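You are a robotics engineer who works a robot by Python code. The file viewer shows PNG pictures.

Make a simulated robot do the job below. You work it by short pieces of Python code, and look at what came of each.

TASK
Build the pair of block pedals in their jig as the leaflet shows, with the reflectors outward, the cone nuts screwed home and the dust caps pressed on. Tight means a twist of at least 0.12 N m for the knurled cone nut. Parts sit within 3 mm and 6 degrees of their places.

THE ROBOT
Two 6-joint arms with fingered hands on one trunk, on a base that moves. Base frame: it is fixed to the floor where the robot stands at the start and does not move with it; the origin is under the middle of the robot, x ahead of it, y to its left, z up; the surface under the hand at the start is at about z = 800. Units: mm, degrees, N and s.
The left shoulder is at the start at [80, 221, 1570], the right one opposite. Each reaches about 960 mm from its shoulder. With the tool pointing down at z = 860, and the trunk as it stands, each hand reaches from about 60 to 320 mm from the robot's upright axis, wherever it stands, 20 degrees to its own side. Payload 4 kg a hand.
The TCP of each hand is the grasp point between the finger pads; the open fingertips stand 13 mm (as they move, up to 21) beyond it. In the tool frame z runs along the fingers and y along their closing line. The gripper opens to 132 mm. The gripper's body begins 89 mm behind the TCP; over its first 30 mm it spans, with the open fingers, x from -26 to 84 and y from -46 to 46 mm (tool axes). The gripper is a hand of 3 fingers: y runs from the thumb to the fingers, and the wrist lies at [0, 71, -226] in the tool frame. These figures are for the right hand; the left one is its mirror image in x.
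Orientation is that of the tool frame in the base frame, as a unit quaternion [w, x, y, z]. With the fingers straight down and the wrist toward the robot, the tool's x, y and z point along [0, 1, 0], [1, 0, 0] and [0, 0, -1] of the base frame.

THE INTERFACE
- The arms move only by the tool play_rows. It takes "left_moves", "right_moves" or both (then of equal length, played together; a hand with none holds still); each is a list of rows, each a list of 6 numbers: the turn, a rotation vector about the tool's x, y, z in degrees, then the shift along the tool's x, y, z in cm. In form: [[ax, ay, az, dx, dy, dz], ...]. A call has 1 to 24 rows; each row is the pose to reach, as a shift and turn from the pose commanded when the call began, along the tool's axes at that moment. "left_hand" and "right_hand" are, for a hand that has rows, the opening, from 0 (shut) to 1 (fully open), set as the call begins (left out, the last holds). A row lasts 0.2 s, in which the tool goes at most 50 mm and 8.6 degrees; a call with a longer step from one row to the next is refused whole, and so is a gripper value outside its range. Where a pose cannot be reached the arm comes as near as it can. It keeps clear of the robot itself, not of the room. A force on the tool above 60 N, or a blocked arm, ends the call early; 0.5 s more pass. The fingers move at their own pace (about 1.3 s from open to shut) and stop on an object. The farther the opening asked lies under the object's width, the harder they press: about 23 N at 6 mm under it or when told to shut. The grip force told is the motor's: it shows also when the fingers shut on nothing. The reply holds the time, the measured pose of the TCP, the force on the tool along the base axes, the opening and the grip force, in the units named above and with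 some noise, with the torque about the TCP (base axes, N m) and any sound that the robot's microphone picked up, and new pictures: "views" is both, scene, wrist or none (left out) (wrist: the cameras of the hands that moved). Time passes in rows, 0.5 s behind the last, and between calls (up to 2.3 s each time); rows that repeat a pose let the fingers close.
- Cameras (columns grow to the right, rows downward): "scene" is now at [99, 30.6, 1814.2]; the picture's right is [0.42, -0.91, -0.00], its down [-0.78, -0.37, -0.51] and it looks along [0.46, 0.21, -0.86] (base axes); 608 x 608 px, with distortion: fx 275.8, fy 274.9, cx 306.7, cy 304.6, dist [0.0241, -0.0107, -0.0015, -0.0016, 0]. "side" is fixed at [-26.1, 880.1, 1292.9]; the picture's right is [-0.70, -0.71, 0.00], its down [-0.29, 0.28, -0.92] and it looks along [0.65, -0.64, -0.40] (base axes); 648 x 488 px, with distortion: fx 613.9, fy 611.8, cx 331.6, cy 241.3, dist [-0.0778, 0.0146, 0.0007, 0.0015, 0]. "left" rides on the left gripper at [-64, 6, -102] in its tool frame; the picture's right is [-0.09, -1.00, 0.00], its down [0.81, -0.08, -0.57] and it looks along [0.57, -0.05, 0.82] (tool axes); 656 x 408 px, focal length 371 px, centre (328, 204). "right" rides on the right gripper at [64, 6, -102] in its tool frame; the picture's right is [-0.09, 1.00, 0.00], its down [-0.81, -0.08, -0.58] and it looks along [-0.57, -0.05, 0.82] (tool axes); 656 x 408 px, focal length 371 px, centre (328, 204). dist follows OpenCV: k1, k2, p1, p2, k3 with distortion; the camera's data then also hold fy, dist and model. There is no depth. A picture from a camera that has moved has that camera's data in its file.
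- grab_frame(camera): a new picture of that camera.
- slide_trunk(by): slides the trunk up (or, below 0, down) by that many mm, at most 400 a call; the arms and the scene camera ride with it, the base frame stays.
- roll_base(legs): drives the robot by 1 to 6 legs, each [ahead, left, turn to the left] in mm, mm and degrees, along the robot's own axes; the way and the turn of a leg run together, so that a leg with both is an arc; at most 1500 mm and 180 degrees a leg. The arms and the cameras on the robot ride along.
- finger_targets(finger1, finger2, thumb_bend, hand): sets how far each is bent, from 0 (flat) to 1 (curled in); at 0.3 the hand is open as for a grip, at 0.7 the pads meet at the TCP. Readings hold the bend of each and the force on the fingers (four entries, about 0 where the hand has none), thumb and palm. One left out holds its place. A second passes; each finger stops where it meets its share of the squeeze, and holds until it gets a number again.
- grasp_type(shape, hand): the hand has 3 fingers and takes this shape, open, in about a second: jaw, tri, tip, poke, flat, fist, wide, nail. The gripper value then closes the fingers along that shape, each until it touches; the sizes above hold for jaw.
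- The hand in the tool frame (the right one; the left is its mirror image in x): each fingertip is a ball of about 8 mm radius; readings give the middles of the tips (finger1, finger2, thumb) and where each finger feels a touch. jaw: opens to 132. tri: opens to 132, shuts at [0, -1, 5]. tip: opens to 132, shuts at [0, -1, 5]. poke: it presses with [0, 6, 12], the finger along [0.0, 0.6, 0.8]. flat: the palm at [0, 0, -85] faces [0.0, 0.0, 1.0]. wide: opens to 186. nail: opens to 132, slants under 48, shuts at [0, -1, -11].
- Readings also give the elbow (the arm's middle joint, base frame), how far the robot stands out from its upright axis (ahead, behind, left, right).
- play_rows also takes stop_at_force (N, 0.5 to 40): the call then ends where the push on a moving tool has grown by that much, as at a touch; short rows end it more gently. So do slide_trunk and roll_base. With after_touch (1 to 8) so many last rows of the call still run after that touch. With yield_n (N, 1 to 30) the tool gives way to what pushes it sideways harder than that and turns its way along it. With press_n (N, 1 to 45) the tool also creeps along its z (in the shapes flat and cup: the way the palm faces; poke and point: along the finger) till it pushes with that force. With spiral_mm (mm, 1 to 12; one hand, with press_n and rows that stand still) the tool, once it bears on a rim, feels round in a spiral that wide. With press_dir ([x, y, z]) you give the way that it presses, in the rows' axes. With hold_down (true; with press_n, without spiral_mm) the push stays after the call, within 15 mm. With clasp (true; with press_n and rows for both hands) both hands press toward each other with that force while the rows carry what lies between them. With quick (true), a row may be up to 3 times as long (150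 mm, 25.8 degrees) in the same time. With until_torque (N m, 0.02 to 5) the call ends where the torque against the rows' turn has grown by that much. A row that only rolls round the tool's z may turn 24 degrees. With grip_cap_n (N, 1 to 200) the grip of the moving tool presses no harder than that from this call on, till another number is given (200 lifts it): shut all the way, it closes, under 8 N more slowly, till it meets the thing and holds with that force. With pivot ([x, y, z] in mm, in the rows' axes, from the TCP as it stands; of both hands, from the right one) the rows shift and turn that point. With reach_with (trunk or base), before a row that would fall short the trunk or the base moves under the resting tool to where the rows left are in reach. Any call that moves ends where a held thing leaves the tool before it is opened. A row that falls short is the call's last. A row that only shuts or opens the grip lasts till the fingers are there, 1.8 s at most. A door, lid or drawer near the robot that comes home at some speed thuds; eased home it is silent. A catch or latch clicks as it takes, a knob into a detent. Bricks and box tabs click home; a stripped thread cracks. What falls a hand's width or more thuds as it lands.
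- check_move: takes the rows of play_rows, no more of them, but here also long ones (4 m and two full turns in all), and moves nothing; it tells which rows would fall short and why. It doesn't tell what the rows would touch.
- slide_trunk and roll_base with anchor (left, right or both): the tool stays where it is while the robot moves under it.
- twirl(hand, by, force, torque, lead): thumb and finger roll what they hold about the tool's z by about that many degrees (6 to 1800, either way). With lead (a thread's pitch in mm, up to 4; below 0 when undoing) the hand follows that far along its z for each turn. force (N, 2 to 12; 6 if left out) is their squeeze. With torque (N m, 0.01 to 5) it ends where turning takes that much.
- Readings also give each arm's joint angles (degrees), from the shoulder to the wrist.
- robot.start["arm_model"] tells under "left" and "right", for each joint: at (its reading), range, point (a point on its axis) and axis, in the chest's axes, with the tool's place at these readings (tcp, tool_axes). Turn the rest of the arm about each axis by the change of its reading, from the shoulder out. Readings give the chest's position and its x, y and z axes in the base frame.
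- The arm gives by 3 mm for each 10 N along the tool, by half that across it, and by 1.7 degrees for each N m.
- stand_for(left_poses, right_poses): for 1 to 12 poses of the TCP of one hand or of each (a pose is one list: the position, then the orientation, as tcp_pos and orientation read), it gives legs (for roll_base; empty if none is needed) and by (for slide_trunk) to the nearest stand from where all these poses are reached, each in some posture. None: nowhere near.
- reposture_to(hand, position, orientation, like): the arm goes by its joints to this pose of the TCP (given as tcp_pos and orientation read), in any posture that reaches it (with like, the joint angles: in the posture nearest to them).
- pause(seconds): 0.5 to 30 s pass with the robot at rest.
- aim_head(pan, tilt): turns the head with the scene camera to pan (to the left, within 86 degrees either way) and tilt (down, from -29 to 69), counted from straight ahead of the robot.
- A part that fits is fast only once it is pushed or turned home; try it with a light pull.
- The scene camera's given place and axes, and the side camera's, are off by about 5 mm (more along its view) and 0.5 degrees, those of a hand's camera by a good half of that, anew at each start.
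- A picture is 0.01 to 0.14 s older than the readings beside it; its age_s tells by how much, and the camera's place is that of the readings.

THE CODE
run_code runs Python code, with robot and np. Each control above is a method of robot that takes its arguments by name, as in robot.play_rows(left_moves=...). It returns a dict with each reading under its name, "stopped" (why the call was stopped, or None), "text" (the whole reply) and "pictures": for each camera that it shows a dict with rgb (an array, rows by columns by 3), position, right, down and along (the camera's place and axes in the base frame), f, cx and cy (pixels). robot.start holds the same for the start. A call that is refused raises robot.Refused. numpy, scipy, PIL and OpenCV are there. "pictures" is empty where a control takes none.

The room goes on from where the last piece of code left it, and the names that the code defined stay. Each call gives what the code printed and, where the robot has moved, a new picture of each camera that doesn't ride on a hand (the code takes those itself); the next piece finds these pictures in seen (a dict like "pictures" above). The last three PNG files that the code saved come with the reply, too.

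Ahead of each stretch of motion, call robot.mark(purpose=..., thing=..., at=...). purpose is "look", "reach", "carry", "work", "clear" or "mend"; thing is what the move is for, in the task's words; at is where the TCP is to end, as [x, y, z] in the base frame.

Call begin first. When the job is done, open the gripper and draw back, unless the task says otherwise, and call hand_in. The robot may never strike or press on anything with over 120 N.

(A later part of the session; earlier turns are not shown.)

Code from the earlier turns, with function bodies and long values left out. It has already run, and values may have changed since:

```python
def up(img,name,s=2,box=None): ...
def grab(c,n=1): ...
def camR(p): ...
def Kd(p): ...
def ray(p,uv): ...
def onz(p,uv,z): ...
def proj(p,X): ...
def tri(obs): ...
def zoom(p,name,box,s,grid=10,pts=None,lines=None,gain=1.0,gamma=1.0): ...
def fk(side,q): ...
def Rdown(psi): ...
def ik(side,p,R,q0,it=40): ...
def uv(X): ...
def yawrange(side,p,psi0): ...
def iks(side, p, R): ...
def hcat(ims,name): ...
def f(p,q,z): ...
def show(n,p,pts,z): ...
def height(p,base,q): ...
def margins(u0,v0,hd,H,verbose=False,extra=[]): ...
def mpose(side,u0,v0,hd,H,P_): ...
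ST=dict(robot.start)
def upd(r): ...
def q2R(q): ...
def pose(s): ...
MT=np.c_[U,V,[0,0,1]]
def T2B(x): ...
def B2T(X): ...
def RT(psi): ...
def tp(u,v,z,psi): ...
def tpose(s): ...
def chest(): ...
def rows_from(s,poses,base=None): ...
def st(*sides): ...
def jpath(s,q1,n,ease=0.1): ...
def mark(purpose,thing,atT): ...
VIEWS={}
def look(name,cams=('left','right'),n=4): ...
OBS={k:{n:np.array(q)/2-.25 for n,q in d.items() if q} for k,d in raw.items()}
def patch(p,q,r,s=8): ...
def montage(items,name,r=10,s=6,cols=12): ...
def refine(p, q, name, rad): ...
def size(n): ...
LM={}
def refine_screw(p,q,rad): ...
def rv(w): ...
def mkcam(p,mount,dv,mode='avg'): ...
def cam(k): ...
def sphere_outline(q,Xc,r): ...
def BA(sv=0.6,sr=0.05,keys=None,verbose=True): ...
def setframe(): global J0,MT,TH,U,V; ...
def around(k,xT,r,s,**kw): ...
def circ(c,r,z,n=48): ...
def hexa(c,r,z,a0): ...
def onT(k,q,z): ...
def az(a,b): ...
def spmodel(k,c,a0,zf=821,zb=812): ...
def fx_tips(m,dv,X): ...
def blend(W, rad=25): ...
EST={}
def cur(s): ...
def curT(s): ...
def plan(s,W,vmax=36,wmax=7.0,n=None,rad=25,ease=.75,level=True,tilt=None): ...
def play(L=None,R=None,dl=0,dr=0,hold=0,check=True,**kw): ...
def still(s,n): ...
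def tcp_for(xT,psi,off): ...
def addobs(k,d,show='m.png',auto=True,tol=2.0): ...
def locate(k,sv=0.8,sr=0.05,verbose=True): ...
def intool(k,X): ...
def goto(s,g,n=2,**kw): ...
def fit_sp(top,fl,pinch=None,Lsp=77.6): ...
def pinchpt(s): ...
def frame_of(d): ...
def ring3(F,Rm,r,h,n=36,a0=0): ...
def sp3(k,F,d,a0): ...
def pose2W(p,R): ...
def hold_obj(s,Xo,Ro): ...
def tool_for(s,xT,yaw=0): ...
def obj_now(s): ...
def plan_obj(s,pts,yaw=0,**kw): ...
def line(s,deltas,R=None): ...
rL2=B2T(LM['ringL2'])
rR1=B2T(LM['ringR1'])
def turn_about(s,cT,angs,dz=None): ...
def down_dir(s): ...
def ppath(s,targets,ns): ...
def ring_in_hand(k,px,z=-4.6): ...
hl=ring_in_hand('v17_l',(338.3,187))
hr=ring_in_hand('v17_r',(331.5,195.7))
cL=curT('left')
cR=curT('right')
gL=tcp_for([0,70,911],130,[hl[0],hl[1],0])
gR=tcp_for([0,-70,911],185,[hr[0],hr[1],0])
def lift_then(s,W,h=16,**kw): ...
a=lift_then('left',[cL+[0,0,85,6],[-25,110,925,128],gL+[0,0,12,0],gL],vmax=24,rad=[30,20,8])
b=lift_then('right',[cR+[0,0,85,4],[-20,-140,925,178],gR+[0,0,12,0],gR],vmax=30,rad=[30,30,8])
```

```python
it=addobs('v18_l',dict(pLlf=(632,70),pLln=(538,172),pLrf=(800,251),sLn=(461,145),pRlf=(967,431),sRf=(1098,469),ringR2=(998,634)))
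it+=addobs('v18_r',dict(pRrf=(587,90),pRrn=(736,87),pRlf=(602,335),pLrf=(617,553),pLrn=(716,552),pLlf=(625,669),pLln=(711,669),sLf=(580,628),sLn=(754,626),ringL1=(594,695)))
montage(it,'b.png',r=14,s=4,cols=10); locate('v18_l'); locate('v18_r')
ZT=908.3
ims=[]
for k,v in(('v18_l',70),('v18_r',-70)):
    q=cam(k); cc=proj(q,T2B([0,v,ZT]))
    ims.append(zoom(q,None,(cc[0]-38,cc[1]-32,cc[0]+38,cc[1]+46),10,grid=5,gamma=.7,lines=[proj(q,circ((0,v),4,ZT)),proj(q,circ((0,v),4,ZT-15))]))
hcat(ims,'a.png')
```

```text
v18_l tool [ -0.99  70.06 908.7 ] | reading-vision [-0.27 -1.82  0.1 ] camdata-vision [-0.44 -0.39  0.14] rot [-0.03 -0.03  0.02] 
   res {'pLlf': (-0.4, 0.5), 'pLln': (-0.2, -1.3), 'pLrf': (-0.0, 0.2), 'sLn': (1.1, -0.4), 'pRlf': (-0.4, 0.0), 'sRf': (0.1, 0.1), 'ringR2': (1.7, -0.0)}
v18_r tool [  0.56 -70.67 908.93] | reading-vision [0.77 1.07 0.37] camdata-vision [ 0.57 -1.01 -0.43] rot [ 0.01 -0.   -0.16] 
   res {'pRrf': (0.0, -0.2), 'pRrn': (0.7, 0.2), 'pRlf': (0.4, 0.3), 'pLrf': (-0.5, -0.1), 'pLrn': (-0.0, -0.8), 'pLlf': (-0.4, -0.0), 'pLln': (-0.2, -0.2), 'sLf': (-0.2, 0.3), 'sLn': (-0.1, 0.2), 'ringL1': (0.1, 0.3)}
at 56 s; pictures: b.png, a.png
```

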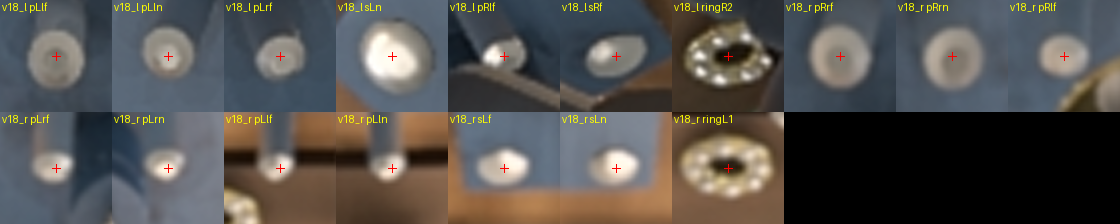

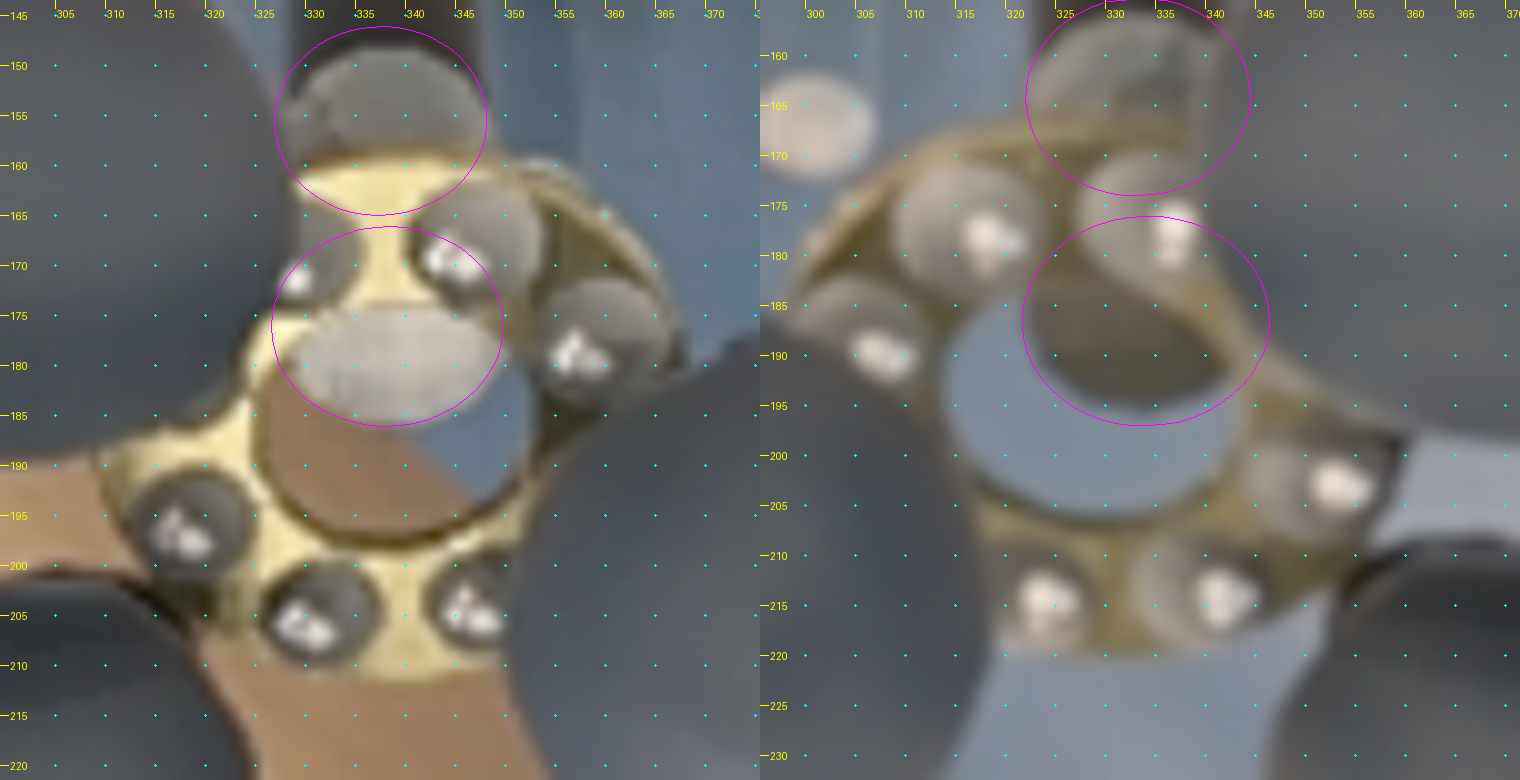

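```python
D={}
for s,k,pr_,pt in(('left','v18_l',(338.8,185.5),(338.5,175.7)),('right','v18_r',(328.5,194.2),(333.3,184.6))):
    t,R=cur(s); h=ring_in_hand(k,pr_,-4.3); ring=B2T(t+R@h); top=onT(k,pt,ZT); D[s]=(top-ring)[:2]
    print(s,h,ring,top,D[s])
mk=lambda s:line(s,[(*D[s],0),(*D[s],-1.5),(*D[s],-3.5),(*D[s],-6),(*D[s],-9),(*D[s],-12)])
mark('carry','ball rings',curT('left')-[0,0,12,0])
play(mk('left'),mk('right'),hold=1,stop_at_force=1.5); st()
look('v19')
hcat([zoom(VIEWS[k],None,(280,130,390,250),7,grid=10,gamma=0.7) for k in('v19_l','v19_r')],'a.png')
```

```text
left [ 0.02 -0.87 -4.3 ] [ -0.44  69.38 913.  ] [  0.24  70.12 908.3 ] [0.67 0.74]
right [-0.13 -1.26 -4.3 ] [  1.83 -70.41 913.22] [  0.25 -70.84 908.3 ] [-1.58 -0.43]
left T [  0.19  72.53 896.9 ] psi 129.9 tilt [-0.11 -0.03] F [ 0.3  -0.99  0.3 ] Tq [-0.01 -0.04  0.  ] gap 8.6 gf 3.6 
   tips [[-12.1, 11.0, -10.8], [11.9, 11.1, -11.8], [-0.9, -13.5, -13.4]] ff [1.6, 1.0, 0.0, 0.1, 2.1, 0.0] q [ 20.  -4. 102.  38. -85. 108.]
right T [ -1.8  -71.27 897.7 ] psi 184.7 tilt [-0.42 -0.22] F [0.48 0.31 0.2 ] Tq [-0.   -0.05  0.01] gap 8.6 gf 5.1 
   tips [[11.8, 10.7, -11.1], [-12.4, 10.4, -11.7], [-0.7, -11.2, -13.0]] ff [2.0, 2.0, 0.0, 0.0, 3.1, 0.0] q [ -51.   14.   81.  -31.  -69. -126.]
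t 58.2 stopped None
at 58 s; pictures: scene, side, a.png
```

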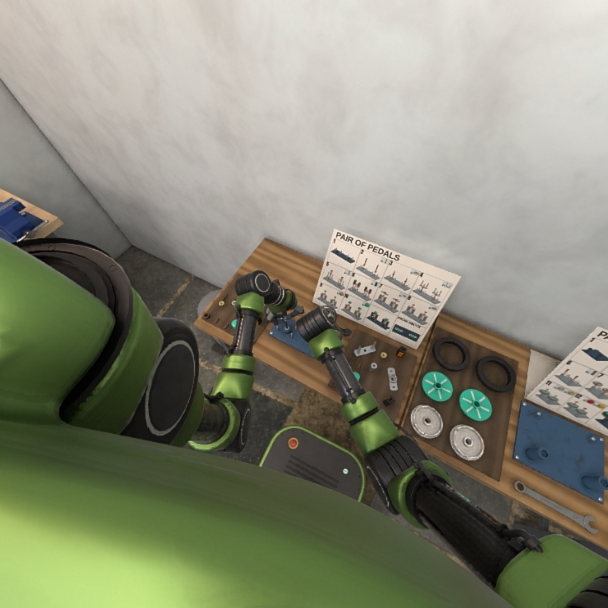

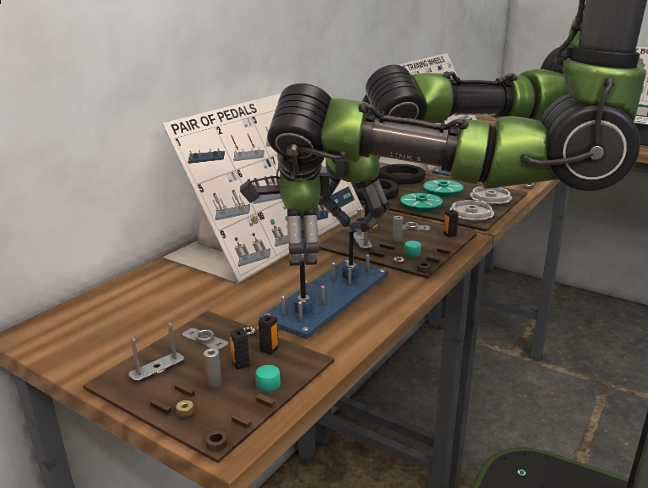

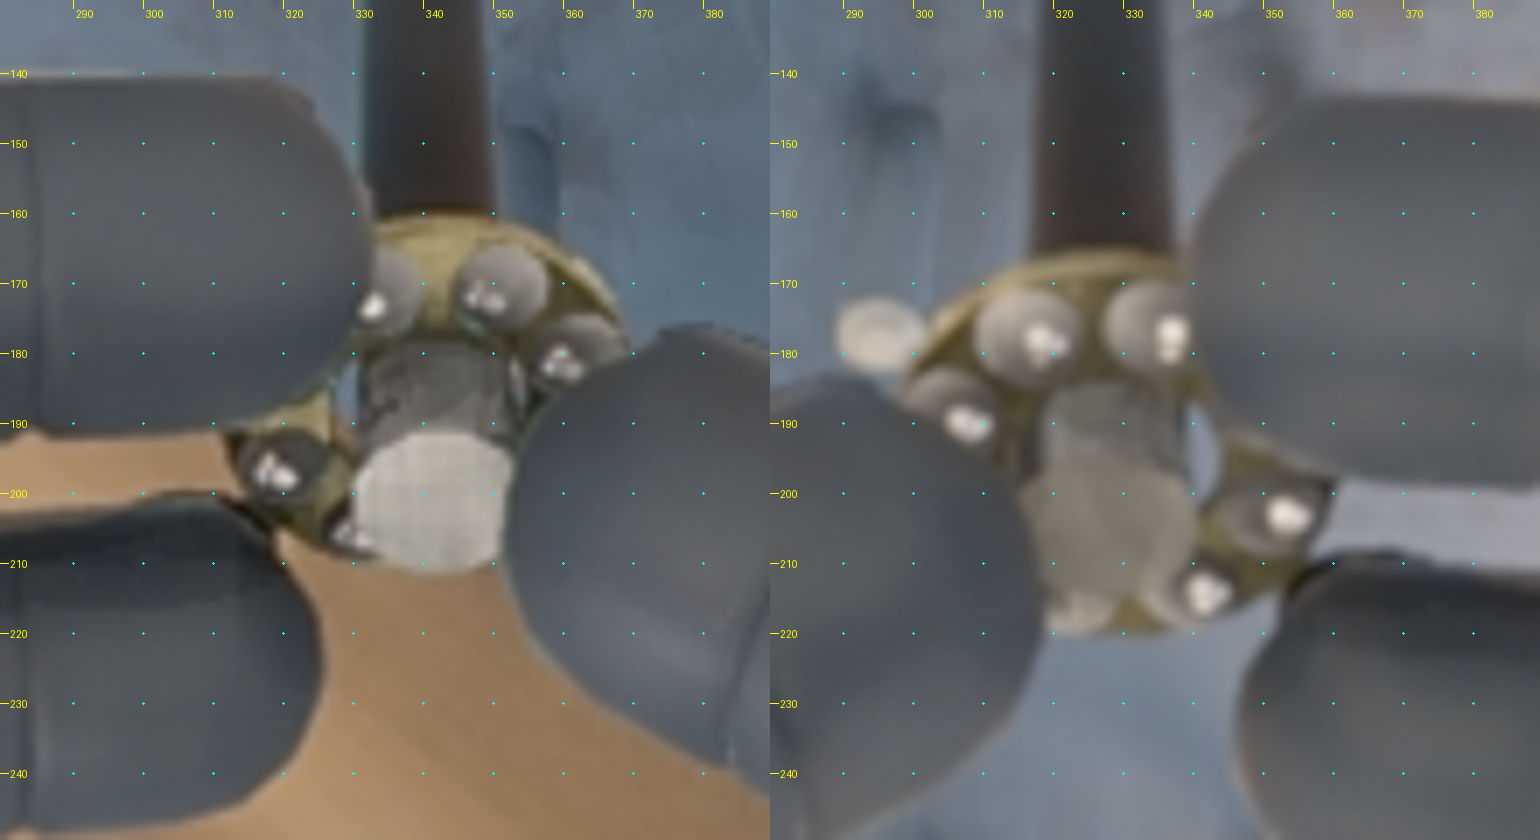

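```python
it=addobs('v19_l',['pLlf','pLln','pLrf','sLn','sRf']); it+=addobs('v19_r',['pRrf','pRrn','pLrf','pLrn','pLlf','pLln','sLf','sLn','ringL1'])
montage(it,'b.png',r=14,s=4,cols=14); locate('v19_l'); locate('v19_r')
for s,k,pt in(('left','v19_l',(341.8,201.3)),('right','v19_r',(327.7,206))): print(onT(k,pt,ZT))
```

```text
v19_l tool [ -0.25  72.61 896.7 ] | reading-vision [ 0.44 -0.08  0.2 ] camdata-vision [-0.02 -1.36 -0.44] rot [-0.02 -0.03  0.02] 
   res {'pLlf': (-0.5, 0.1), 'pLln': (-0.1, 0.2), 'pLrf': (-0.3, -0.2), 'sLn': (1.4, -0.4), 'sRf': (0.4, 0.2)}
v19_r tool [ -1.56 -70.36 897.69] | reading-vision [-0.25 -0.91  0.01] camdata-vision [ 0.48 -1.74  0.21] rot [ 0.01 -0.   -0.01] 
   res {'pRrf': (0.1, 0.2), 'pRrn': (0.2, -0.2), 'pLrf': (-0.2, 0.0), 'pLrn': (-0.3, -0.2), 'pLlf': (0.3, -0.1), 'pLln': (-0.2, -0.1), 'sLf': (-0.0, 0.1), 'sLn': (-0.2, 0.1), 'ringL1': (0.4, 0.2)}
[ -0.06  70.39 908.3 ]
[ -0.01 -70.07 908.3 ]
at 58 s; pictures: b.png
```

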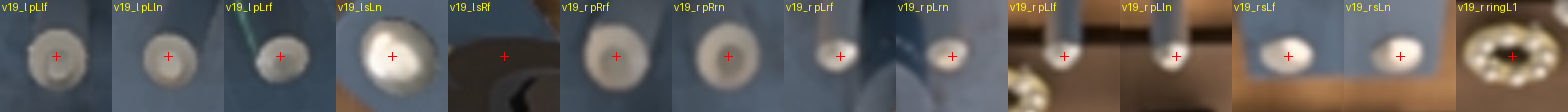

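```python
gL=tcp_for([0,70.1,843.5],130,[0,-1.1,0]); gR=tcp_for([0,-70,836],185,[-0.1,-1.2,0]); print(gL,gR)
cL=curT('left'); cR=curT('right')
mark('carry','ball rings',gL)
play(plan('left',[np.r_[gL[:2],cL[2]-10,130],gL],vmax=12,rad=4),plan('right',[np.r_[gR[:2],cR[2]-10,185],gR],vmax=12,rad=4),hold=1); st()
look('v20')
it=addobs('v20_l',['pLlf','pLln','sLn']); it+=addobs('v20_r',['pRrf','pRrn','pLrf','pLrn','sLf','sLn'])
montage(it,'b.png',r=20,s=3,cols=14); locate('v20_l'); locate('v20_r')
hcat([zoom(VIEWS[k],None,(230,60,440,408),2.8,grid=0,gamma=0.7) for k in('v20_l','v20_r')],'a.png')
```

```text
[ -0.71  70.94 843.5  130.  ] [ -1.19 -70.2  836.   185.  ]
left T [  0.06  69.59 844.5 ] psi 129.9 tilt [-0.02  0.58] F [-0.3  -0.45  0.3 ] Tq [ 0.03 -0.02 -0.02] gap 7.7 gf 4.6 
   tips [[-12.1, 11.4, -11.3], [12.5, 12.2, -10.2], [0.2, -11.8, -12.7]] ff [2.6, 2.3, 0.0, 0.0, 3.6, 0.0] q [ 20.  -4.  93.  38. -78. 102.]
right T [ -2.02 -70.4  835.9 ] psi 185.3 tilt [0. 0.] F [1.11 0.37 0.2 ] Tq [0.   0.   0.02] gap 7.6 gf 4.0 
   tips [[12.0, 9.6, -11.7], [-12.4, 10.4, -11.7], [-0.2, -13.0, -12.3]] ff [2.2, 1.6, 0.0, 0.1, 3.0, 0.0] q [ -51.   15.   69.  -34.  -59. -120.]
t 60.4 stopped None
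v20_l tool [ -0.65  70.33 844.33] | reading-vision [ 0.71 -0.74  0.17] camdata-vision [-0.2   0.39 -0.73] rot [-0.   -0.02 -0.01] 
   res {'pLlf': (0.1, -0.1), 'pLln': (-3.6, 5.4), 'sLn': (2.2, -1.7)}
v20_r tool [ -2.31 -68.98 835.09] | reading-vision [ 0.29 -1.42  0.81] camdata-vision [ 2.12 -0.5  -0.41] rot [-0.06  0.   -0.17] 
   res {'pRrf': (0.3, -0.6), 'pRrn': (0.2, 0.7), 'pLrf': (-1.5, 0.4), 'pLrn': (-1.6, 0.6), 'sLf': (0.1, -1.4), 'sLn': (0.4, -1.5)}
at 60 s; pictures: scene, side, b.png, a.png
```

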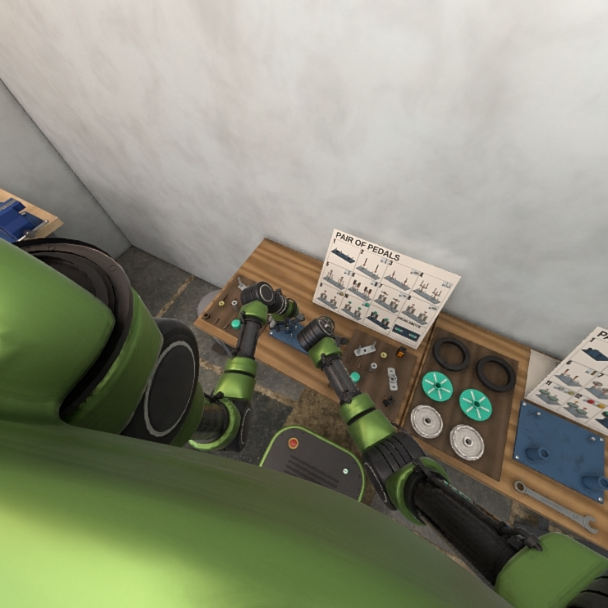

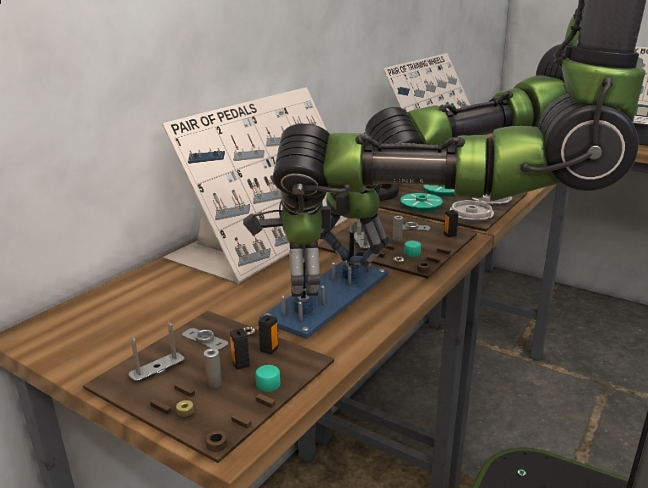

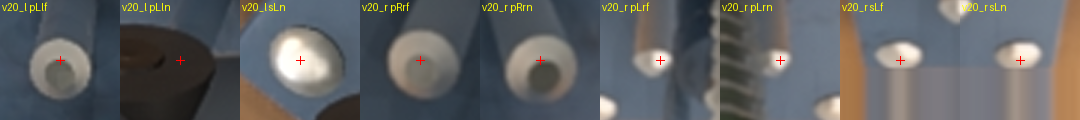

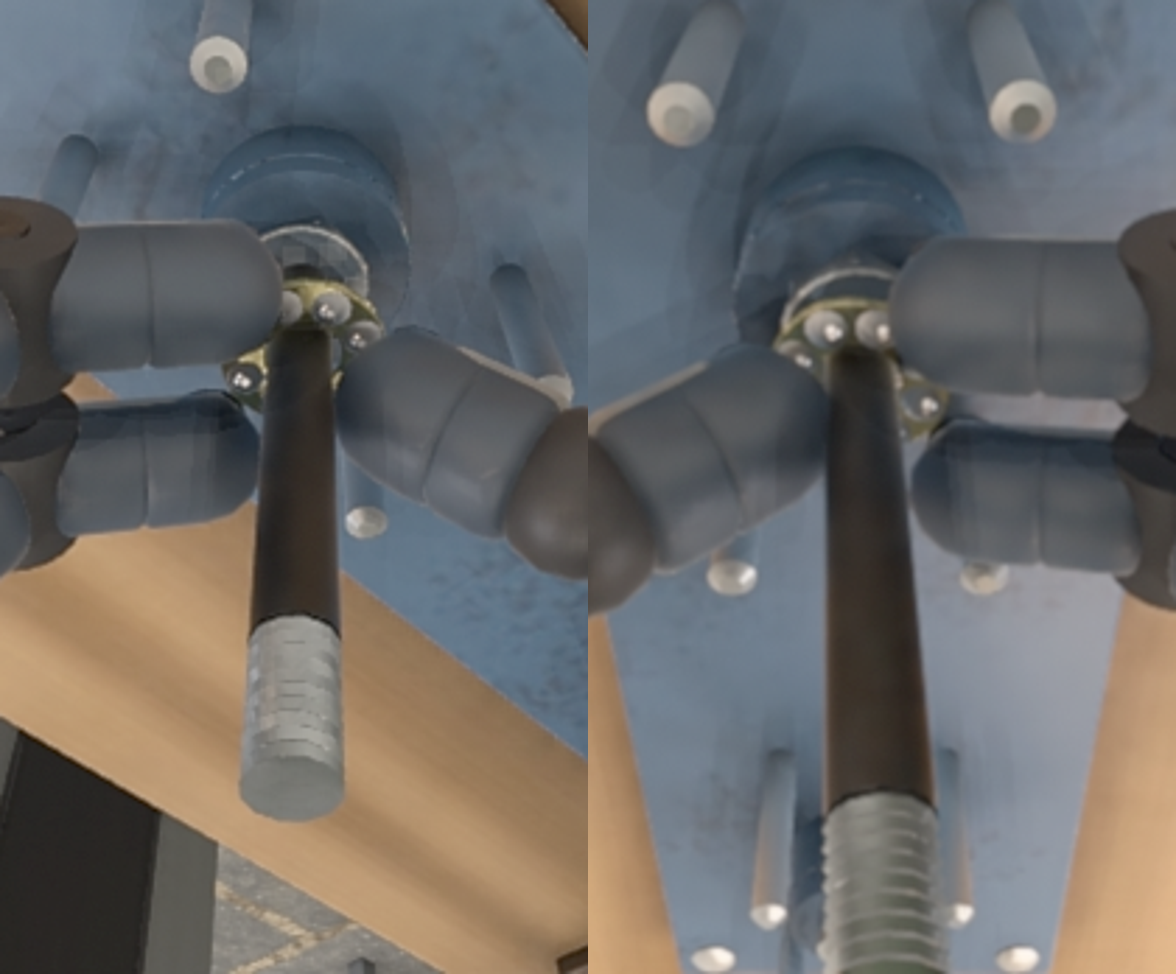

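```python
def onx(k,px2,x):
    q=cam(k); t,R=q['tool']; o=R.T@(q['position']-t); v=R.T@ray(q,np.array(px2)/2); return o+v*(x-o[0])/v[0]
print('gap33 finger discs',[onx('v3_l',p,-23) for p in[(417,263),(243,375),(151,390)]])
print('gap33 thumb',[onx('v3_l',p,x) for p,x in[((895,425),0),((1130,525),-12),((1215,560),-12),((1228,810),0)]])
print('nail29 finger',[onx('v9_l',p,-23) for p in[(373,285),(118,397),(15,410)]],'thumb',[onx('v9_l',p,x) for p,x in[((940,480),0),((1240,565),-12)]])
print('open finger',[onx('v0_l',p,-23) for p in[(173,258),(120,395),(15,410)]])
def plate_lines(k,c,a,z=811.4,L=40,Wd=11,prong=(27,1.25,3.5,57)):
    q=cam(k); ca,sa=np.cos(np.radians(a)),np.sin(np.radians(a))
    Pt=lambda s,w,h:T2B([c[0]+s*ca-w*sa,c[1]+s*sa+w*ca,z+h])
    Ls=[[Pt(L,Wd,0),Pt(-L,Wd,0),Pt(-L,-Wd,0),Pt(L,-Wd,0),Pt(L,Wd,0)]]
    if prong:
        s0,ht,hw,H=prong
        for sg in(1,-1):
            for h in(0,H): Ls.append([Pt(sg*s0+i*ht,j*hw,h) for i,j in((1,1),(1,-1),(-1,-1),(-1,1),(1,1))])
    return [proj(q,np.array(l)) for l in Ls]
iL=B2T(LM['iL']); iR=B2T(LM['iR'])
hcat([zoom(cam('v3_l'),None,(495,85,635,230),5.5,grid=10,lines=plate_lines('v3_l',iL,77.7)),zoom(cam('v6_r'),None,(0,0,130,110),6,grid=10,lines=plate_lines('v6_r',iR,135))],'a.png')
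hcat([zoom(cam('v2_l'),None,(465,55,565,175),6,grid=10,lines=plate_lines('v2_l',iL,77.7)),zoom(cam('v2_r'),None,(50,0,200,75),6,grid=10,lines=plate_lines('v2_r',iR,135))],'b.png')
```

```text
gap33 finger discs [array([-23.  ,  36.08, -20.13]), array([-23.  ,  45.41, -48.49]), array([-23.  ,  52.16, -52.13])]
gap33 thumb [array([  0.  , -35.29, -14.87]), array([-12.  , -50.37, -48.03]), array([-12.  , -57.49, -52.69]), array([  0.  , -51.95, -73.8 ])]
nail29 finger [array([-23.  ,  39.47, -27.3 ]), array([-23. ,  54.3, -53.6]), array([-23.  ,  61.29, -56.65])] thumb [array([  0.  , -38.53, -27.76]), array([-12.  , -60.02, -53.18])]
open finger [array([-23.  ,  64.37, -24.9 ]), array([-23.  ,  54.31, -53.28]), array([-23.  ,  61.29, -56.65])]
at 60 s; pictures: a.png, b.png
```

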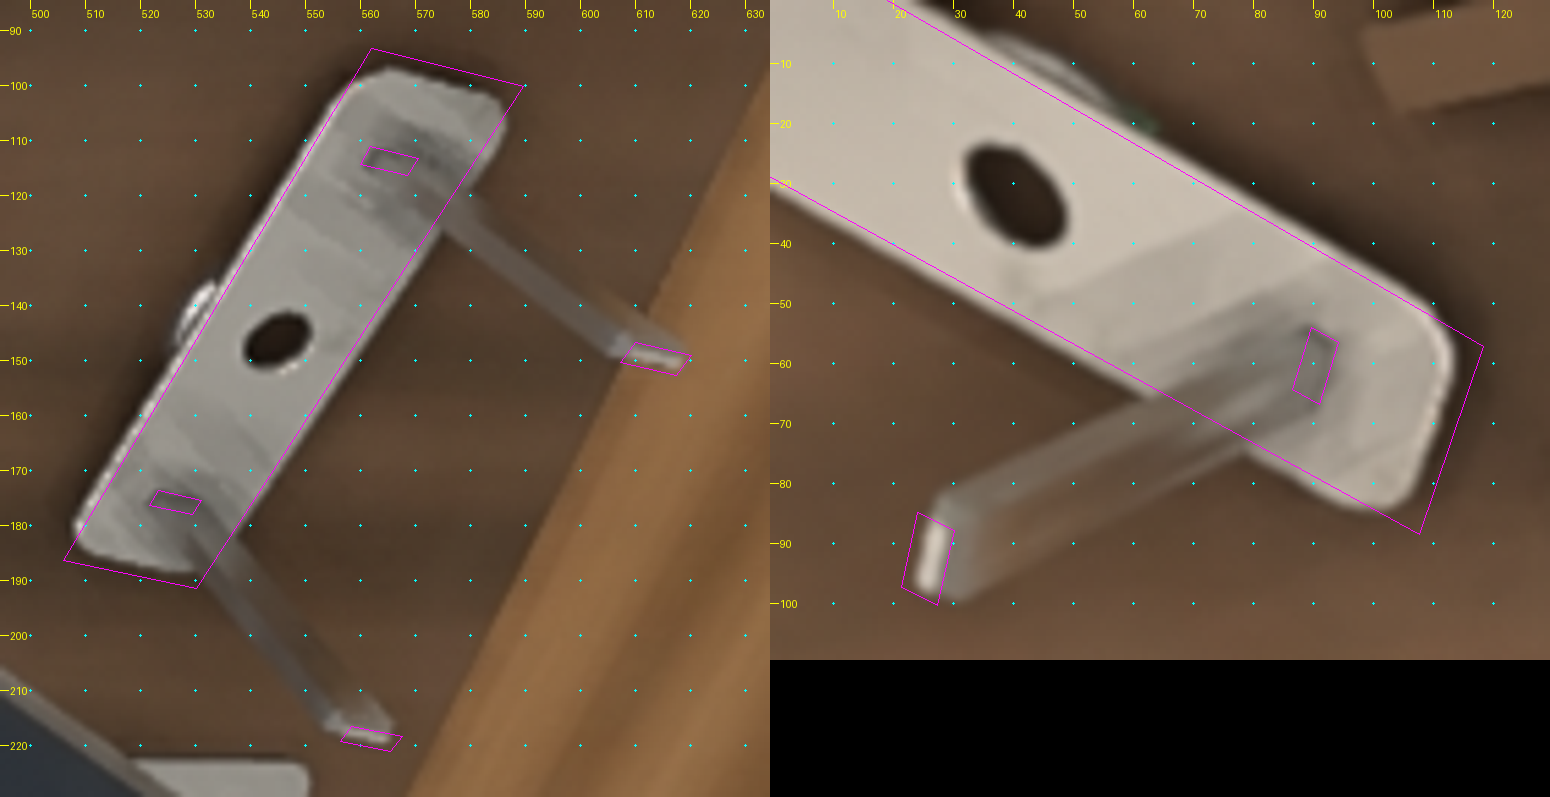

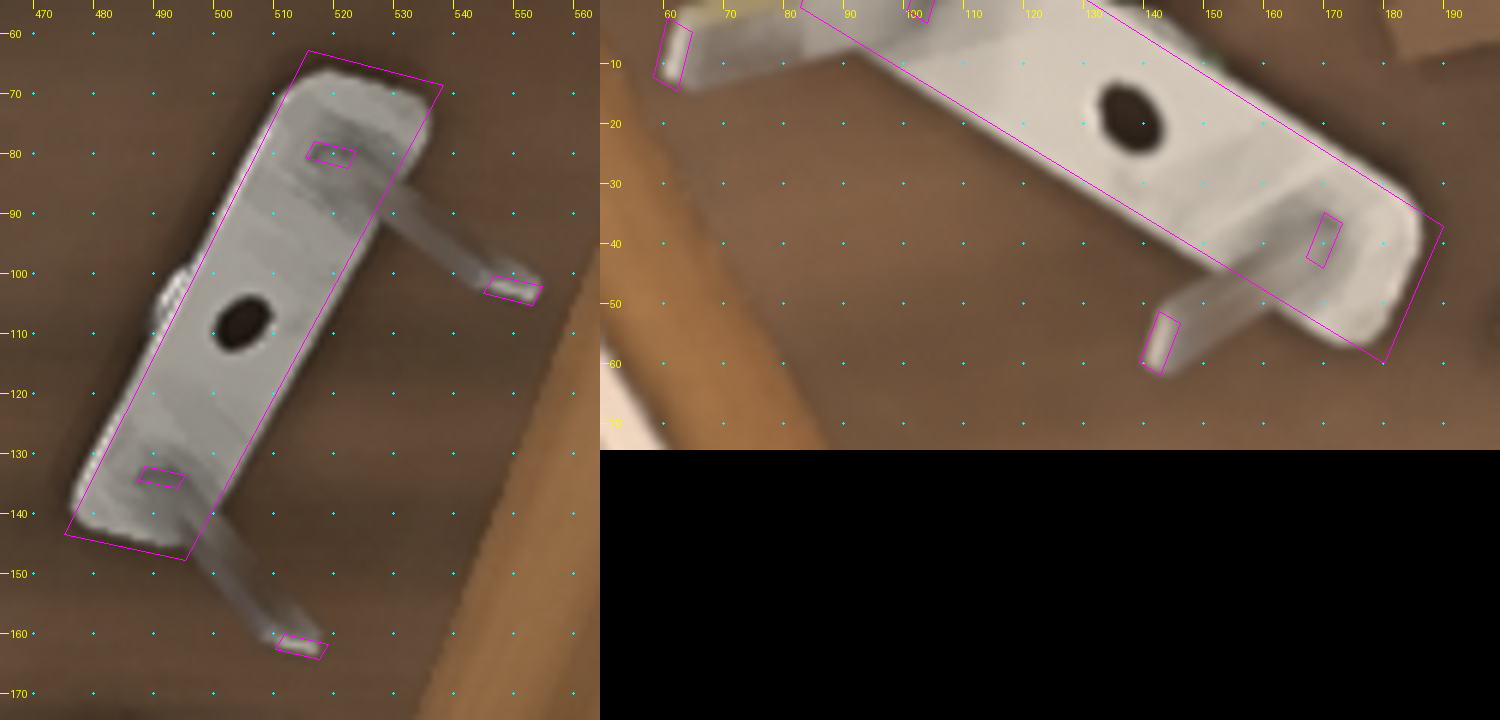

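```python
def IK(s,p,R,q0=None):
    c,Cx=chest(); q=np.array(ST[s+'_joint angles']); p0,R0=pose(s); pf,Rf,_=fk(s,q); dp=p0-(c+Cx@pf)
    return ik(s,Cx.T@(p-dp-c),Cx.T@R,q if q0 is None else q0,60)
q0=[-28,35,0,35,-10,-100,-15]
for z in(819.5,830,845,860,880,900):
    out=[]
    for psi,tl in((45,0),(45,4),(45,8),(45,12),(55,0),(70,0),(90,0)):
        R=RT(psi)@rv([-np.radians(tl),0,0])
        q,ok=IK('right',T2B([iR[0],iR[1],z]),R,q0); out.append((psi,tl,ok,int(q[3]),int(q[5])))
    print(z,out)
print(MT.T@(RT(45)@rv([-np.radians(8),0,0]))[:,2])
print(ST['chest position'],ST['robot x, y, heading'])
```

```text
819.5 [(45, 0, True, 36, -109), (45, 4, True, 45, -109), (45, 8, True, 53, -108), (45, 12, True, 58, -106), (55, 0, True, 38, -108), (70, 0, True, 42, -105), (90, 0, True, 49, -100)]
830 [(45, 0, True, 41, -112), (45, 4, True, 49, -111), (45, 8, True, 55, -110), (45, 12, True, 61, -108), (55, 0, True, 42, -111), (70, 0, True, 46, -108), (90, 0, True, 53, -102)]
845 [(45, 0, False, 46, -115), (45, 4, False, 53, -115), (45, 8, True, 59, -113), (45, 12, True, 65, -111), (55, 0, True, 48, -114), (70, 0, True, 51, -111), (90, 0, True, 57, -105)]
860 [(45, 0, False, 51, -115), (45, 4, False, 57, -115), (45, 8, False, 63, -115), (45, 12, True, 68, -114), (55, 0, False, 52, -115), (70, 0, True, 55, -114), (90, 0, True, 61, -107)]
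880 [(45, 0, False, 56, -115), (45, 4, False, 62, -115), (45, 8, False, 67, -115), (45, 12, False, 72, -115), (55, 0, False, 57, -115), (70, 0, False, 60, -115), (90, 0, True, 65, -110)]
900 [(45, 0, False, 61, -115), (45, 4, False, 67, -115), (45, 8, False, 72, -115), (45, 12, False, 76, -115), (55, 0, False, 62, -115), (70, 0, False, 64, -115), (90, 0, True, 69, -113)]
[ 0.1   0.1  -0.99]
[244.7, -63.0, 1493.9] [246.4, -63.3, 15.4]
at 60 s; pictures: none, as the robot has not moved
```

```python
EST.clear()
cL=curT('left'); cR=curT('right')
a=plan('left',[[cL[0],cL[1],935,130],[45,200,930,150],[iL[0],iL[1],895,167.7]],vmax=34,rad=[18,50])
b=plan('right',[[cR[0],cR[1],935,185],[35,-160,925,135],[iR[0],iR[1],893,97]],vmax=34,rad=[18,40])
print(len(a),len(b))
mark('clear','ball rings',[cL[0],cL[1],935])
play(a,b,dl=2,dr=2,left_hand=0.24,right_hand=0.24,grip_cap_n=12); st()
mark('reach','pronged inner plates',[iL[0],iL[1],820])
upd(robot.grasp_type(shape='tip',hand='left')); upd(robot.grasp_type(shape='tip',hand='right')); st()
look('v21',('left','right','side'))
up(VIEWS['v21_l']['rgb'],'a.png',2); up(VIEWS['v21_r']['rgb'],'b.png',2)
zoom(VIEWS['v21_side'],'c.png',(270,205,390,325),8,grid=0)
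```

```text
13 18
left T [ 74.27 305.68 892.7 ] psi 168.0 tilt [-0.16 -0.38] F [ 0.29 -0.06 -1.2 ] Tq [-0.03  0.02  0.  ] gap 30.9 gf 0.0 
   tips [[-11.8, 23.5, -9.8], [12.3, 24.5, -9.9], [0.4, -24.5, -12.1]] ff [0.1, 0.0, 0.0, 0.0, 0.0, 0.0] q [ 39.  19.  72.  34. -69. 120.]
right T [  62.79 -212.04  893.2 ] psi 97.0 tilt [0.13 0.22] F [0.57 0.28 0.5 ] Tq [-0.    0.04  0.02] gap 31.5 gf 0.1 
   tips [[11.8, 23.6, -12.0], [-11.2, 23.5, -11.0], [0.3, -25.2, -12.1]] ff [0.0, 0.0, 0.0, 0.0, 0.0, 0.0] q [ -35.   20.   71.  -36. -110.  -66.]
t 65.7 stopped None
left T [ 74.27 305.68 892.7 ] psi 168.0 tilt [-0.16 -0.38] F [ 0.32 -0.89 -0.4 ] Tq [ 0.01 -0.    0.01] gap 131.6 gf 0.0 
   tips [[-11.7, 73.3, 4.5], [12.4, 74.1, 6.0], [-0.4, -74.6, 4.2]] ff [0.1, 0.1, 0.0, 0.0, 0.0, 0.0] q [ 39.  19.  72.  34. -69. 120.]
right T [  62.79 -212.04  893.1 ] psi 97.0 tilt [0.13 0.22] F [ 0.45  0.21 -1.  ] Tq [ 0.01 -0.   -0.02] gap 131.2 gf 0.0 
   tips [[13.0, 73.8, 4.8], [-11.7, 73.5, 5.4], [-0.5, -74.1, 4.9]] ff [0.0, 0.1, 0.0, 0.1, 0.0, 0.1] q [ -35.   20.   71.  -36. -110.  -66.]
t 67.5 stopped None
at 67 s; pictures: scene, side, a.png, b.png, c.png
```

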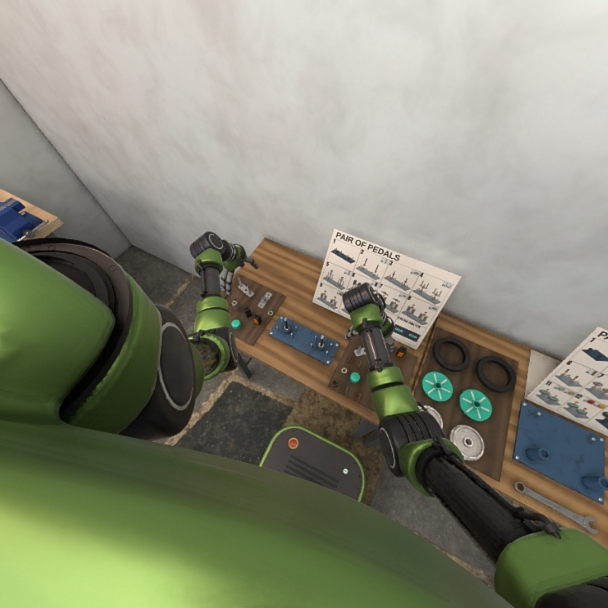

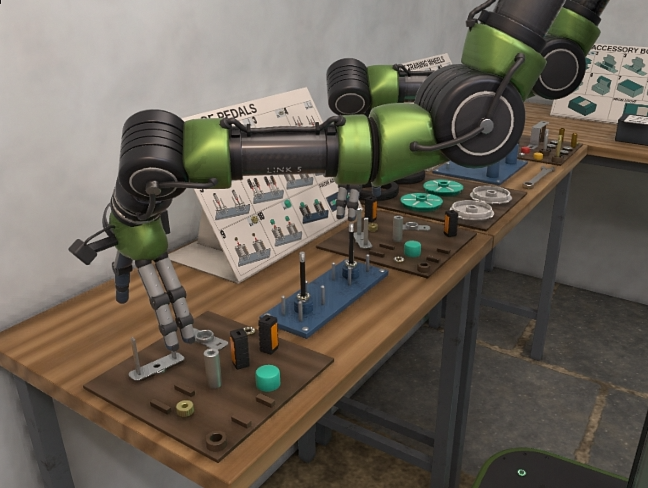

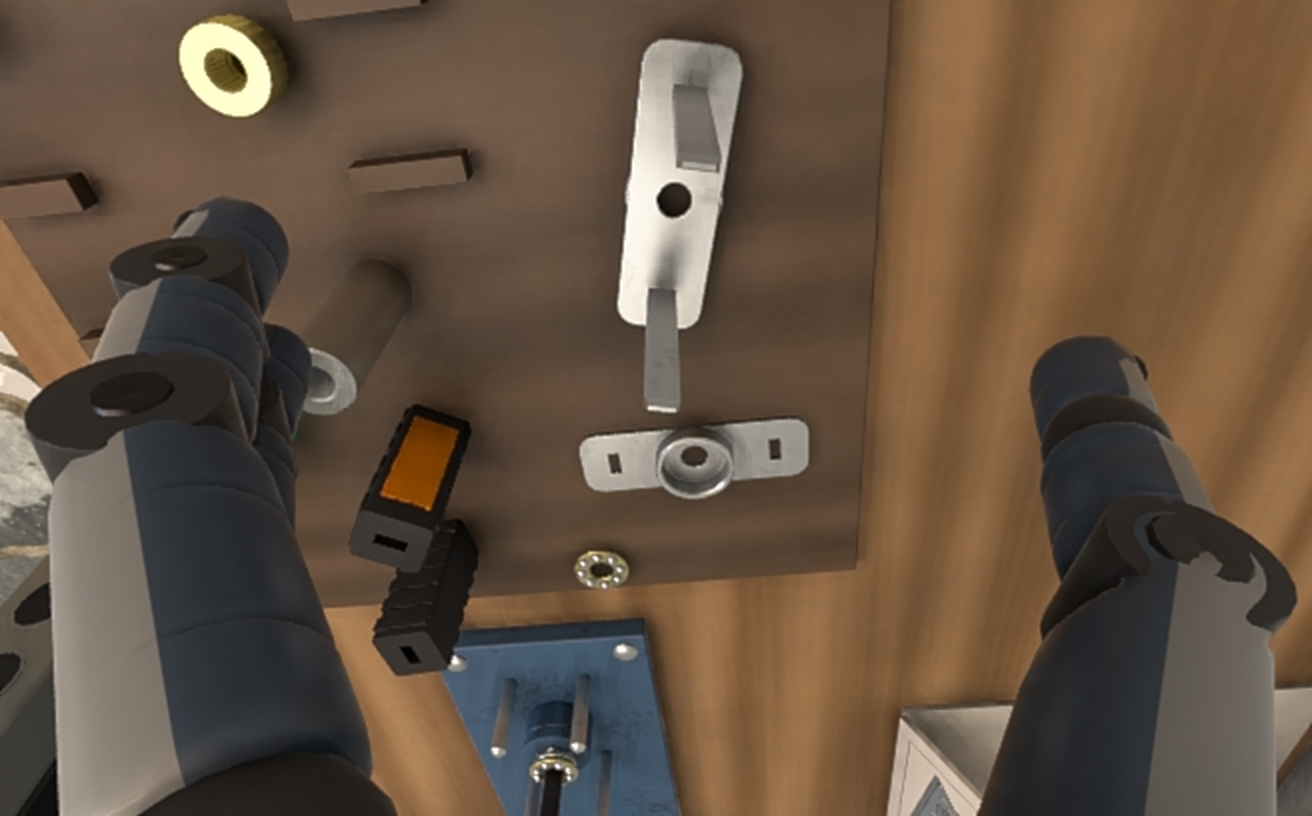

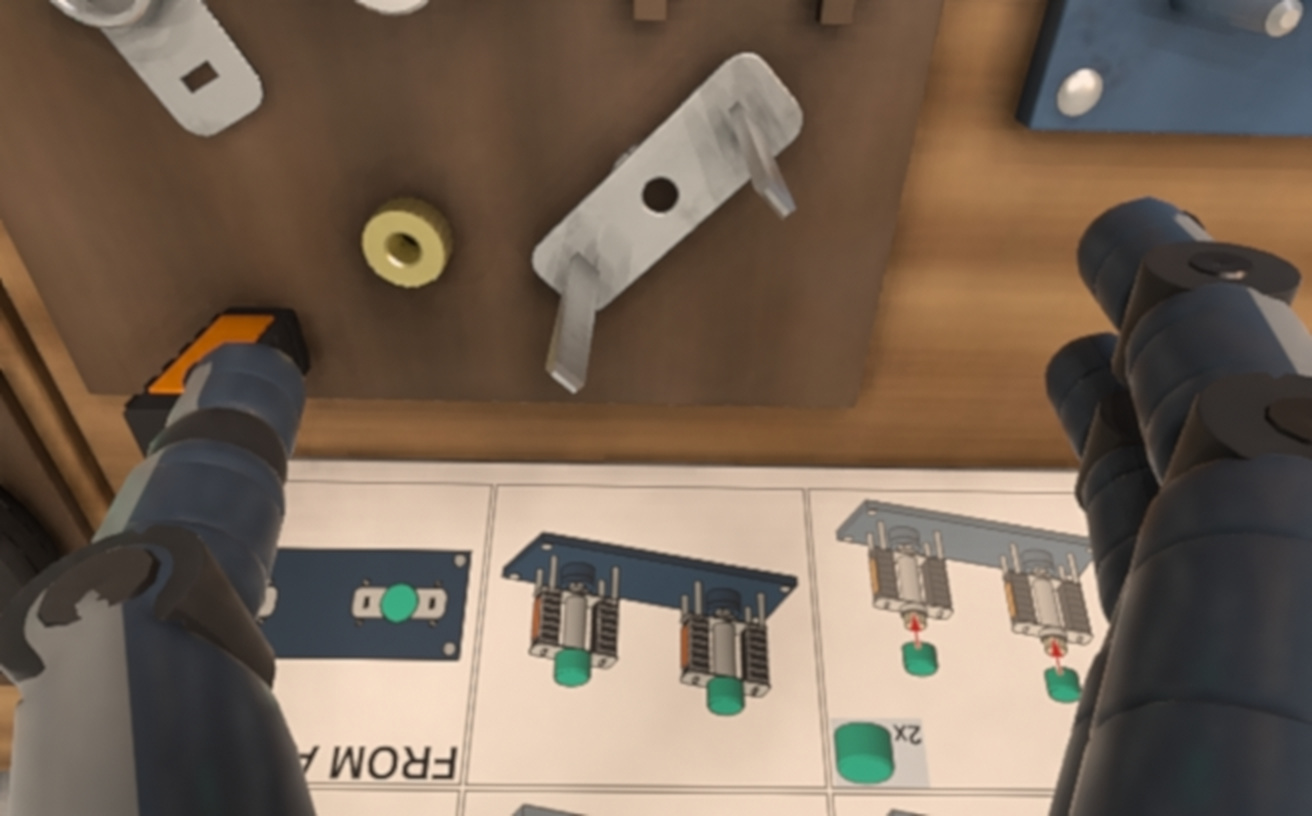

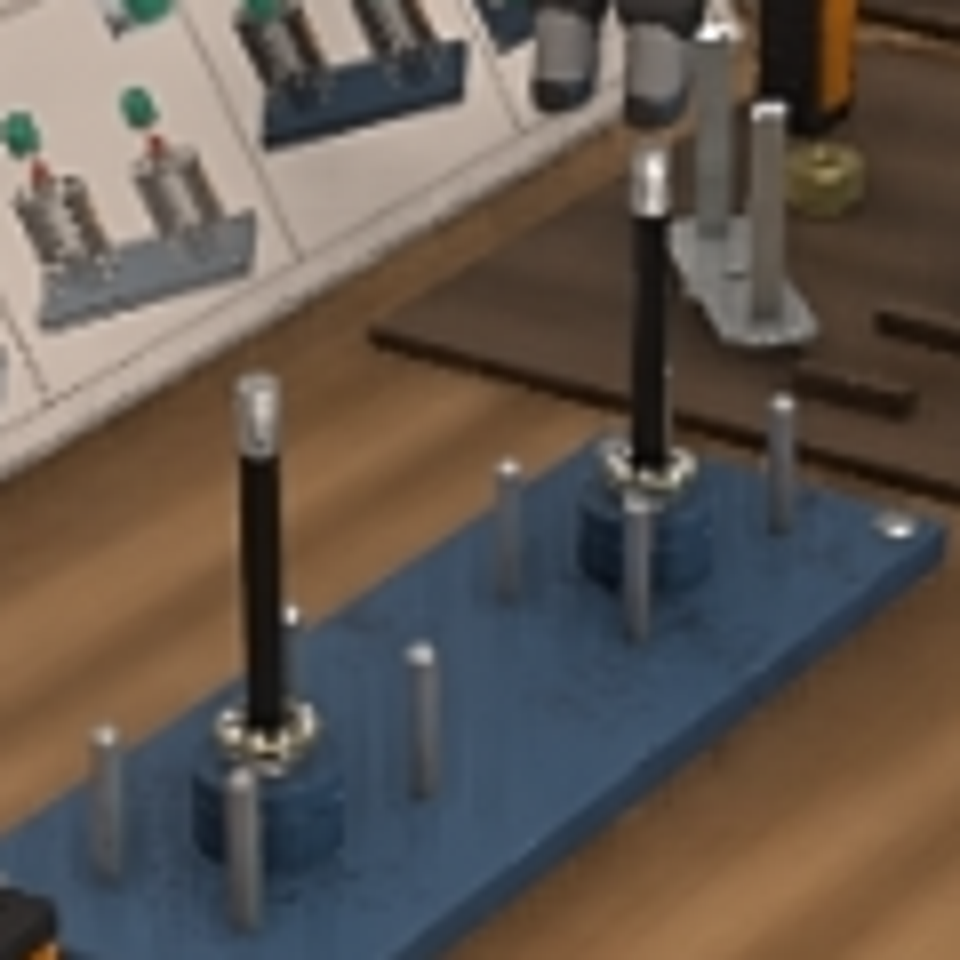

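```python
it=addobs('v21_l',dict(iL=(674,200),nutL=(226,68),oL1=(775,448),oL2=(615,463),ringL1=(601,569),bLA=(389,543),bLB=(408,654),sLf=(626,651),pLln=(498,751),pLlf=(579,747)))
it+=addobs('v21_r',dict(iR=(660,194),nutR=(403,248),sRf=(1080,91),pRrf=(1283,17)))
montage(it,'b.png',r=25,s=2.2,cols=14); locate('v21_l'); locate('v21_r')
LM['oR1']=onz(cam('v21_r'),(200/2-.25,76/2-.25),808); OBS['v21_r']['oR1']=np.array((200/2-.25,76/2-.25)); print(B2T(LM['oR1']),B2T(LM['oR2']))
hcat([zoom(cam('v21_l'),None,(295,10,385,215),4.5,grid=0,lines=plate_lines('v21_l',iL,77.7,L=38,prong=(27,1.5,4,57))),zoom(cam('v21_r'),None,(255,15,410,205),4.5,grid=0,lines=plate_lines('v21_r',iR,135,L=38,prong=(27,1.5,4,57)))],'a.png')
```

```text
v21_l tool [ 74.38 305.36 891.81] | reading-vision [-0.11  0.32  0.89] camdata-vision [0.45 0.61 0.23] rot [-0.07 -0.01 -0.06] 
   res {'iL': (0.0, -0.5), 'nutL': (1.6, -0.1), 'oL1': (-0.4, 0.1), 'oL2': (-0.5, -0.1), 'ringL1': (-0.4, 0.4), 'bLA': (0.1, -0.2), 'bLB': (0.2, 0.0), 'sLf': (-0.1, 0.1), 'pLln': (0.3, 0.4), 'pLlf': (-0.4, 0.2)}
v21_r tool [  62.77 -212.75  893.  ] | reading-vision [0.02 0.71 0.1 ] camdata-vision [ 0.07 -0.07  0.13] rot [-0.02 -0.02  0.03] 
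   res {'iR': (1.0, -0.1), 'nutR': (-0.2, 0.4), 'sRf': (-0.5, 0.2), 'pRrf': (0.0, -0.4)}
[  37.74 -320.2   808.  ] [ -10.23 -345.62  808.  ]
at 67 s; pictures: b.png, a.png
```

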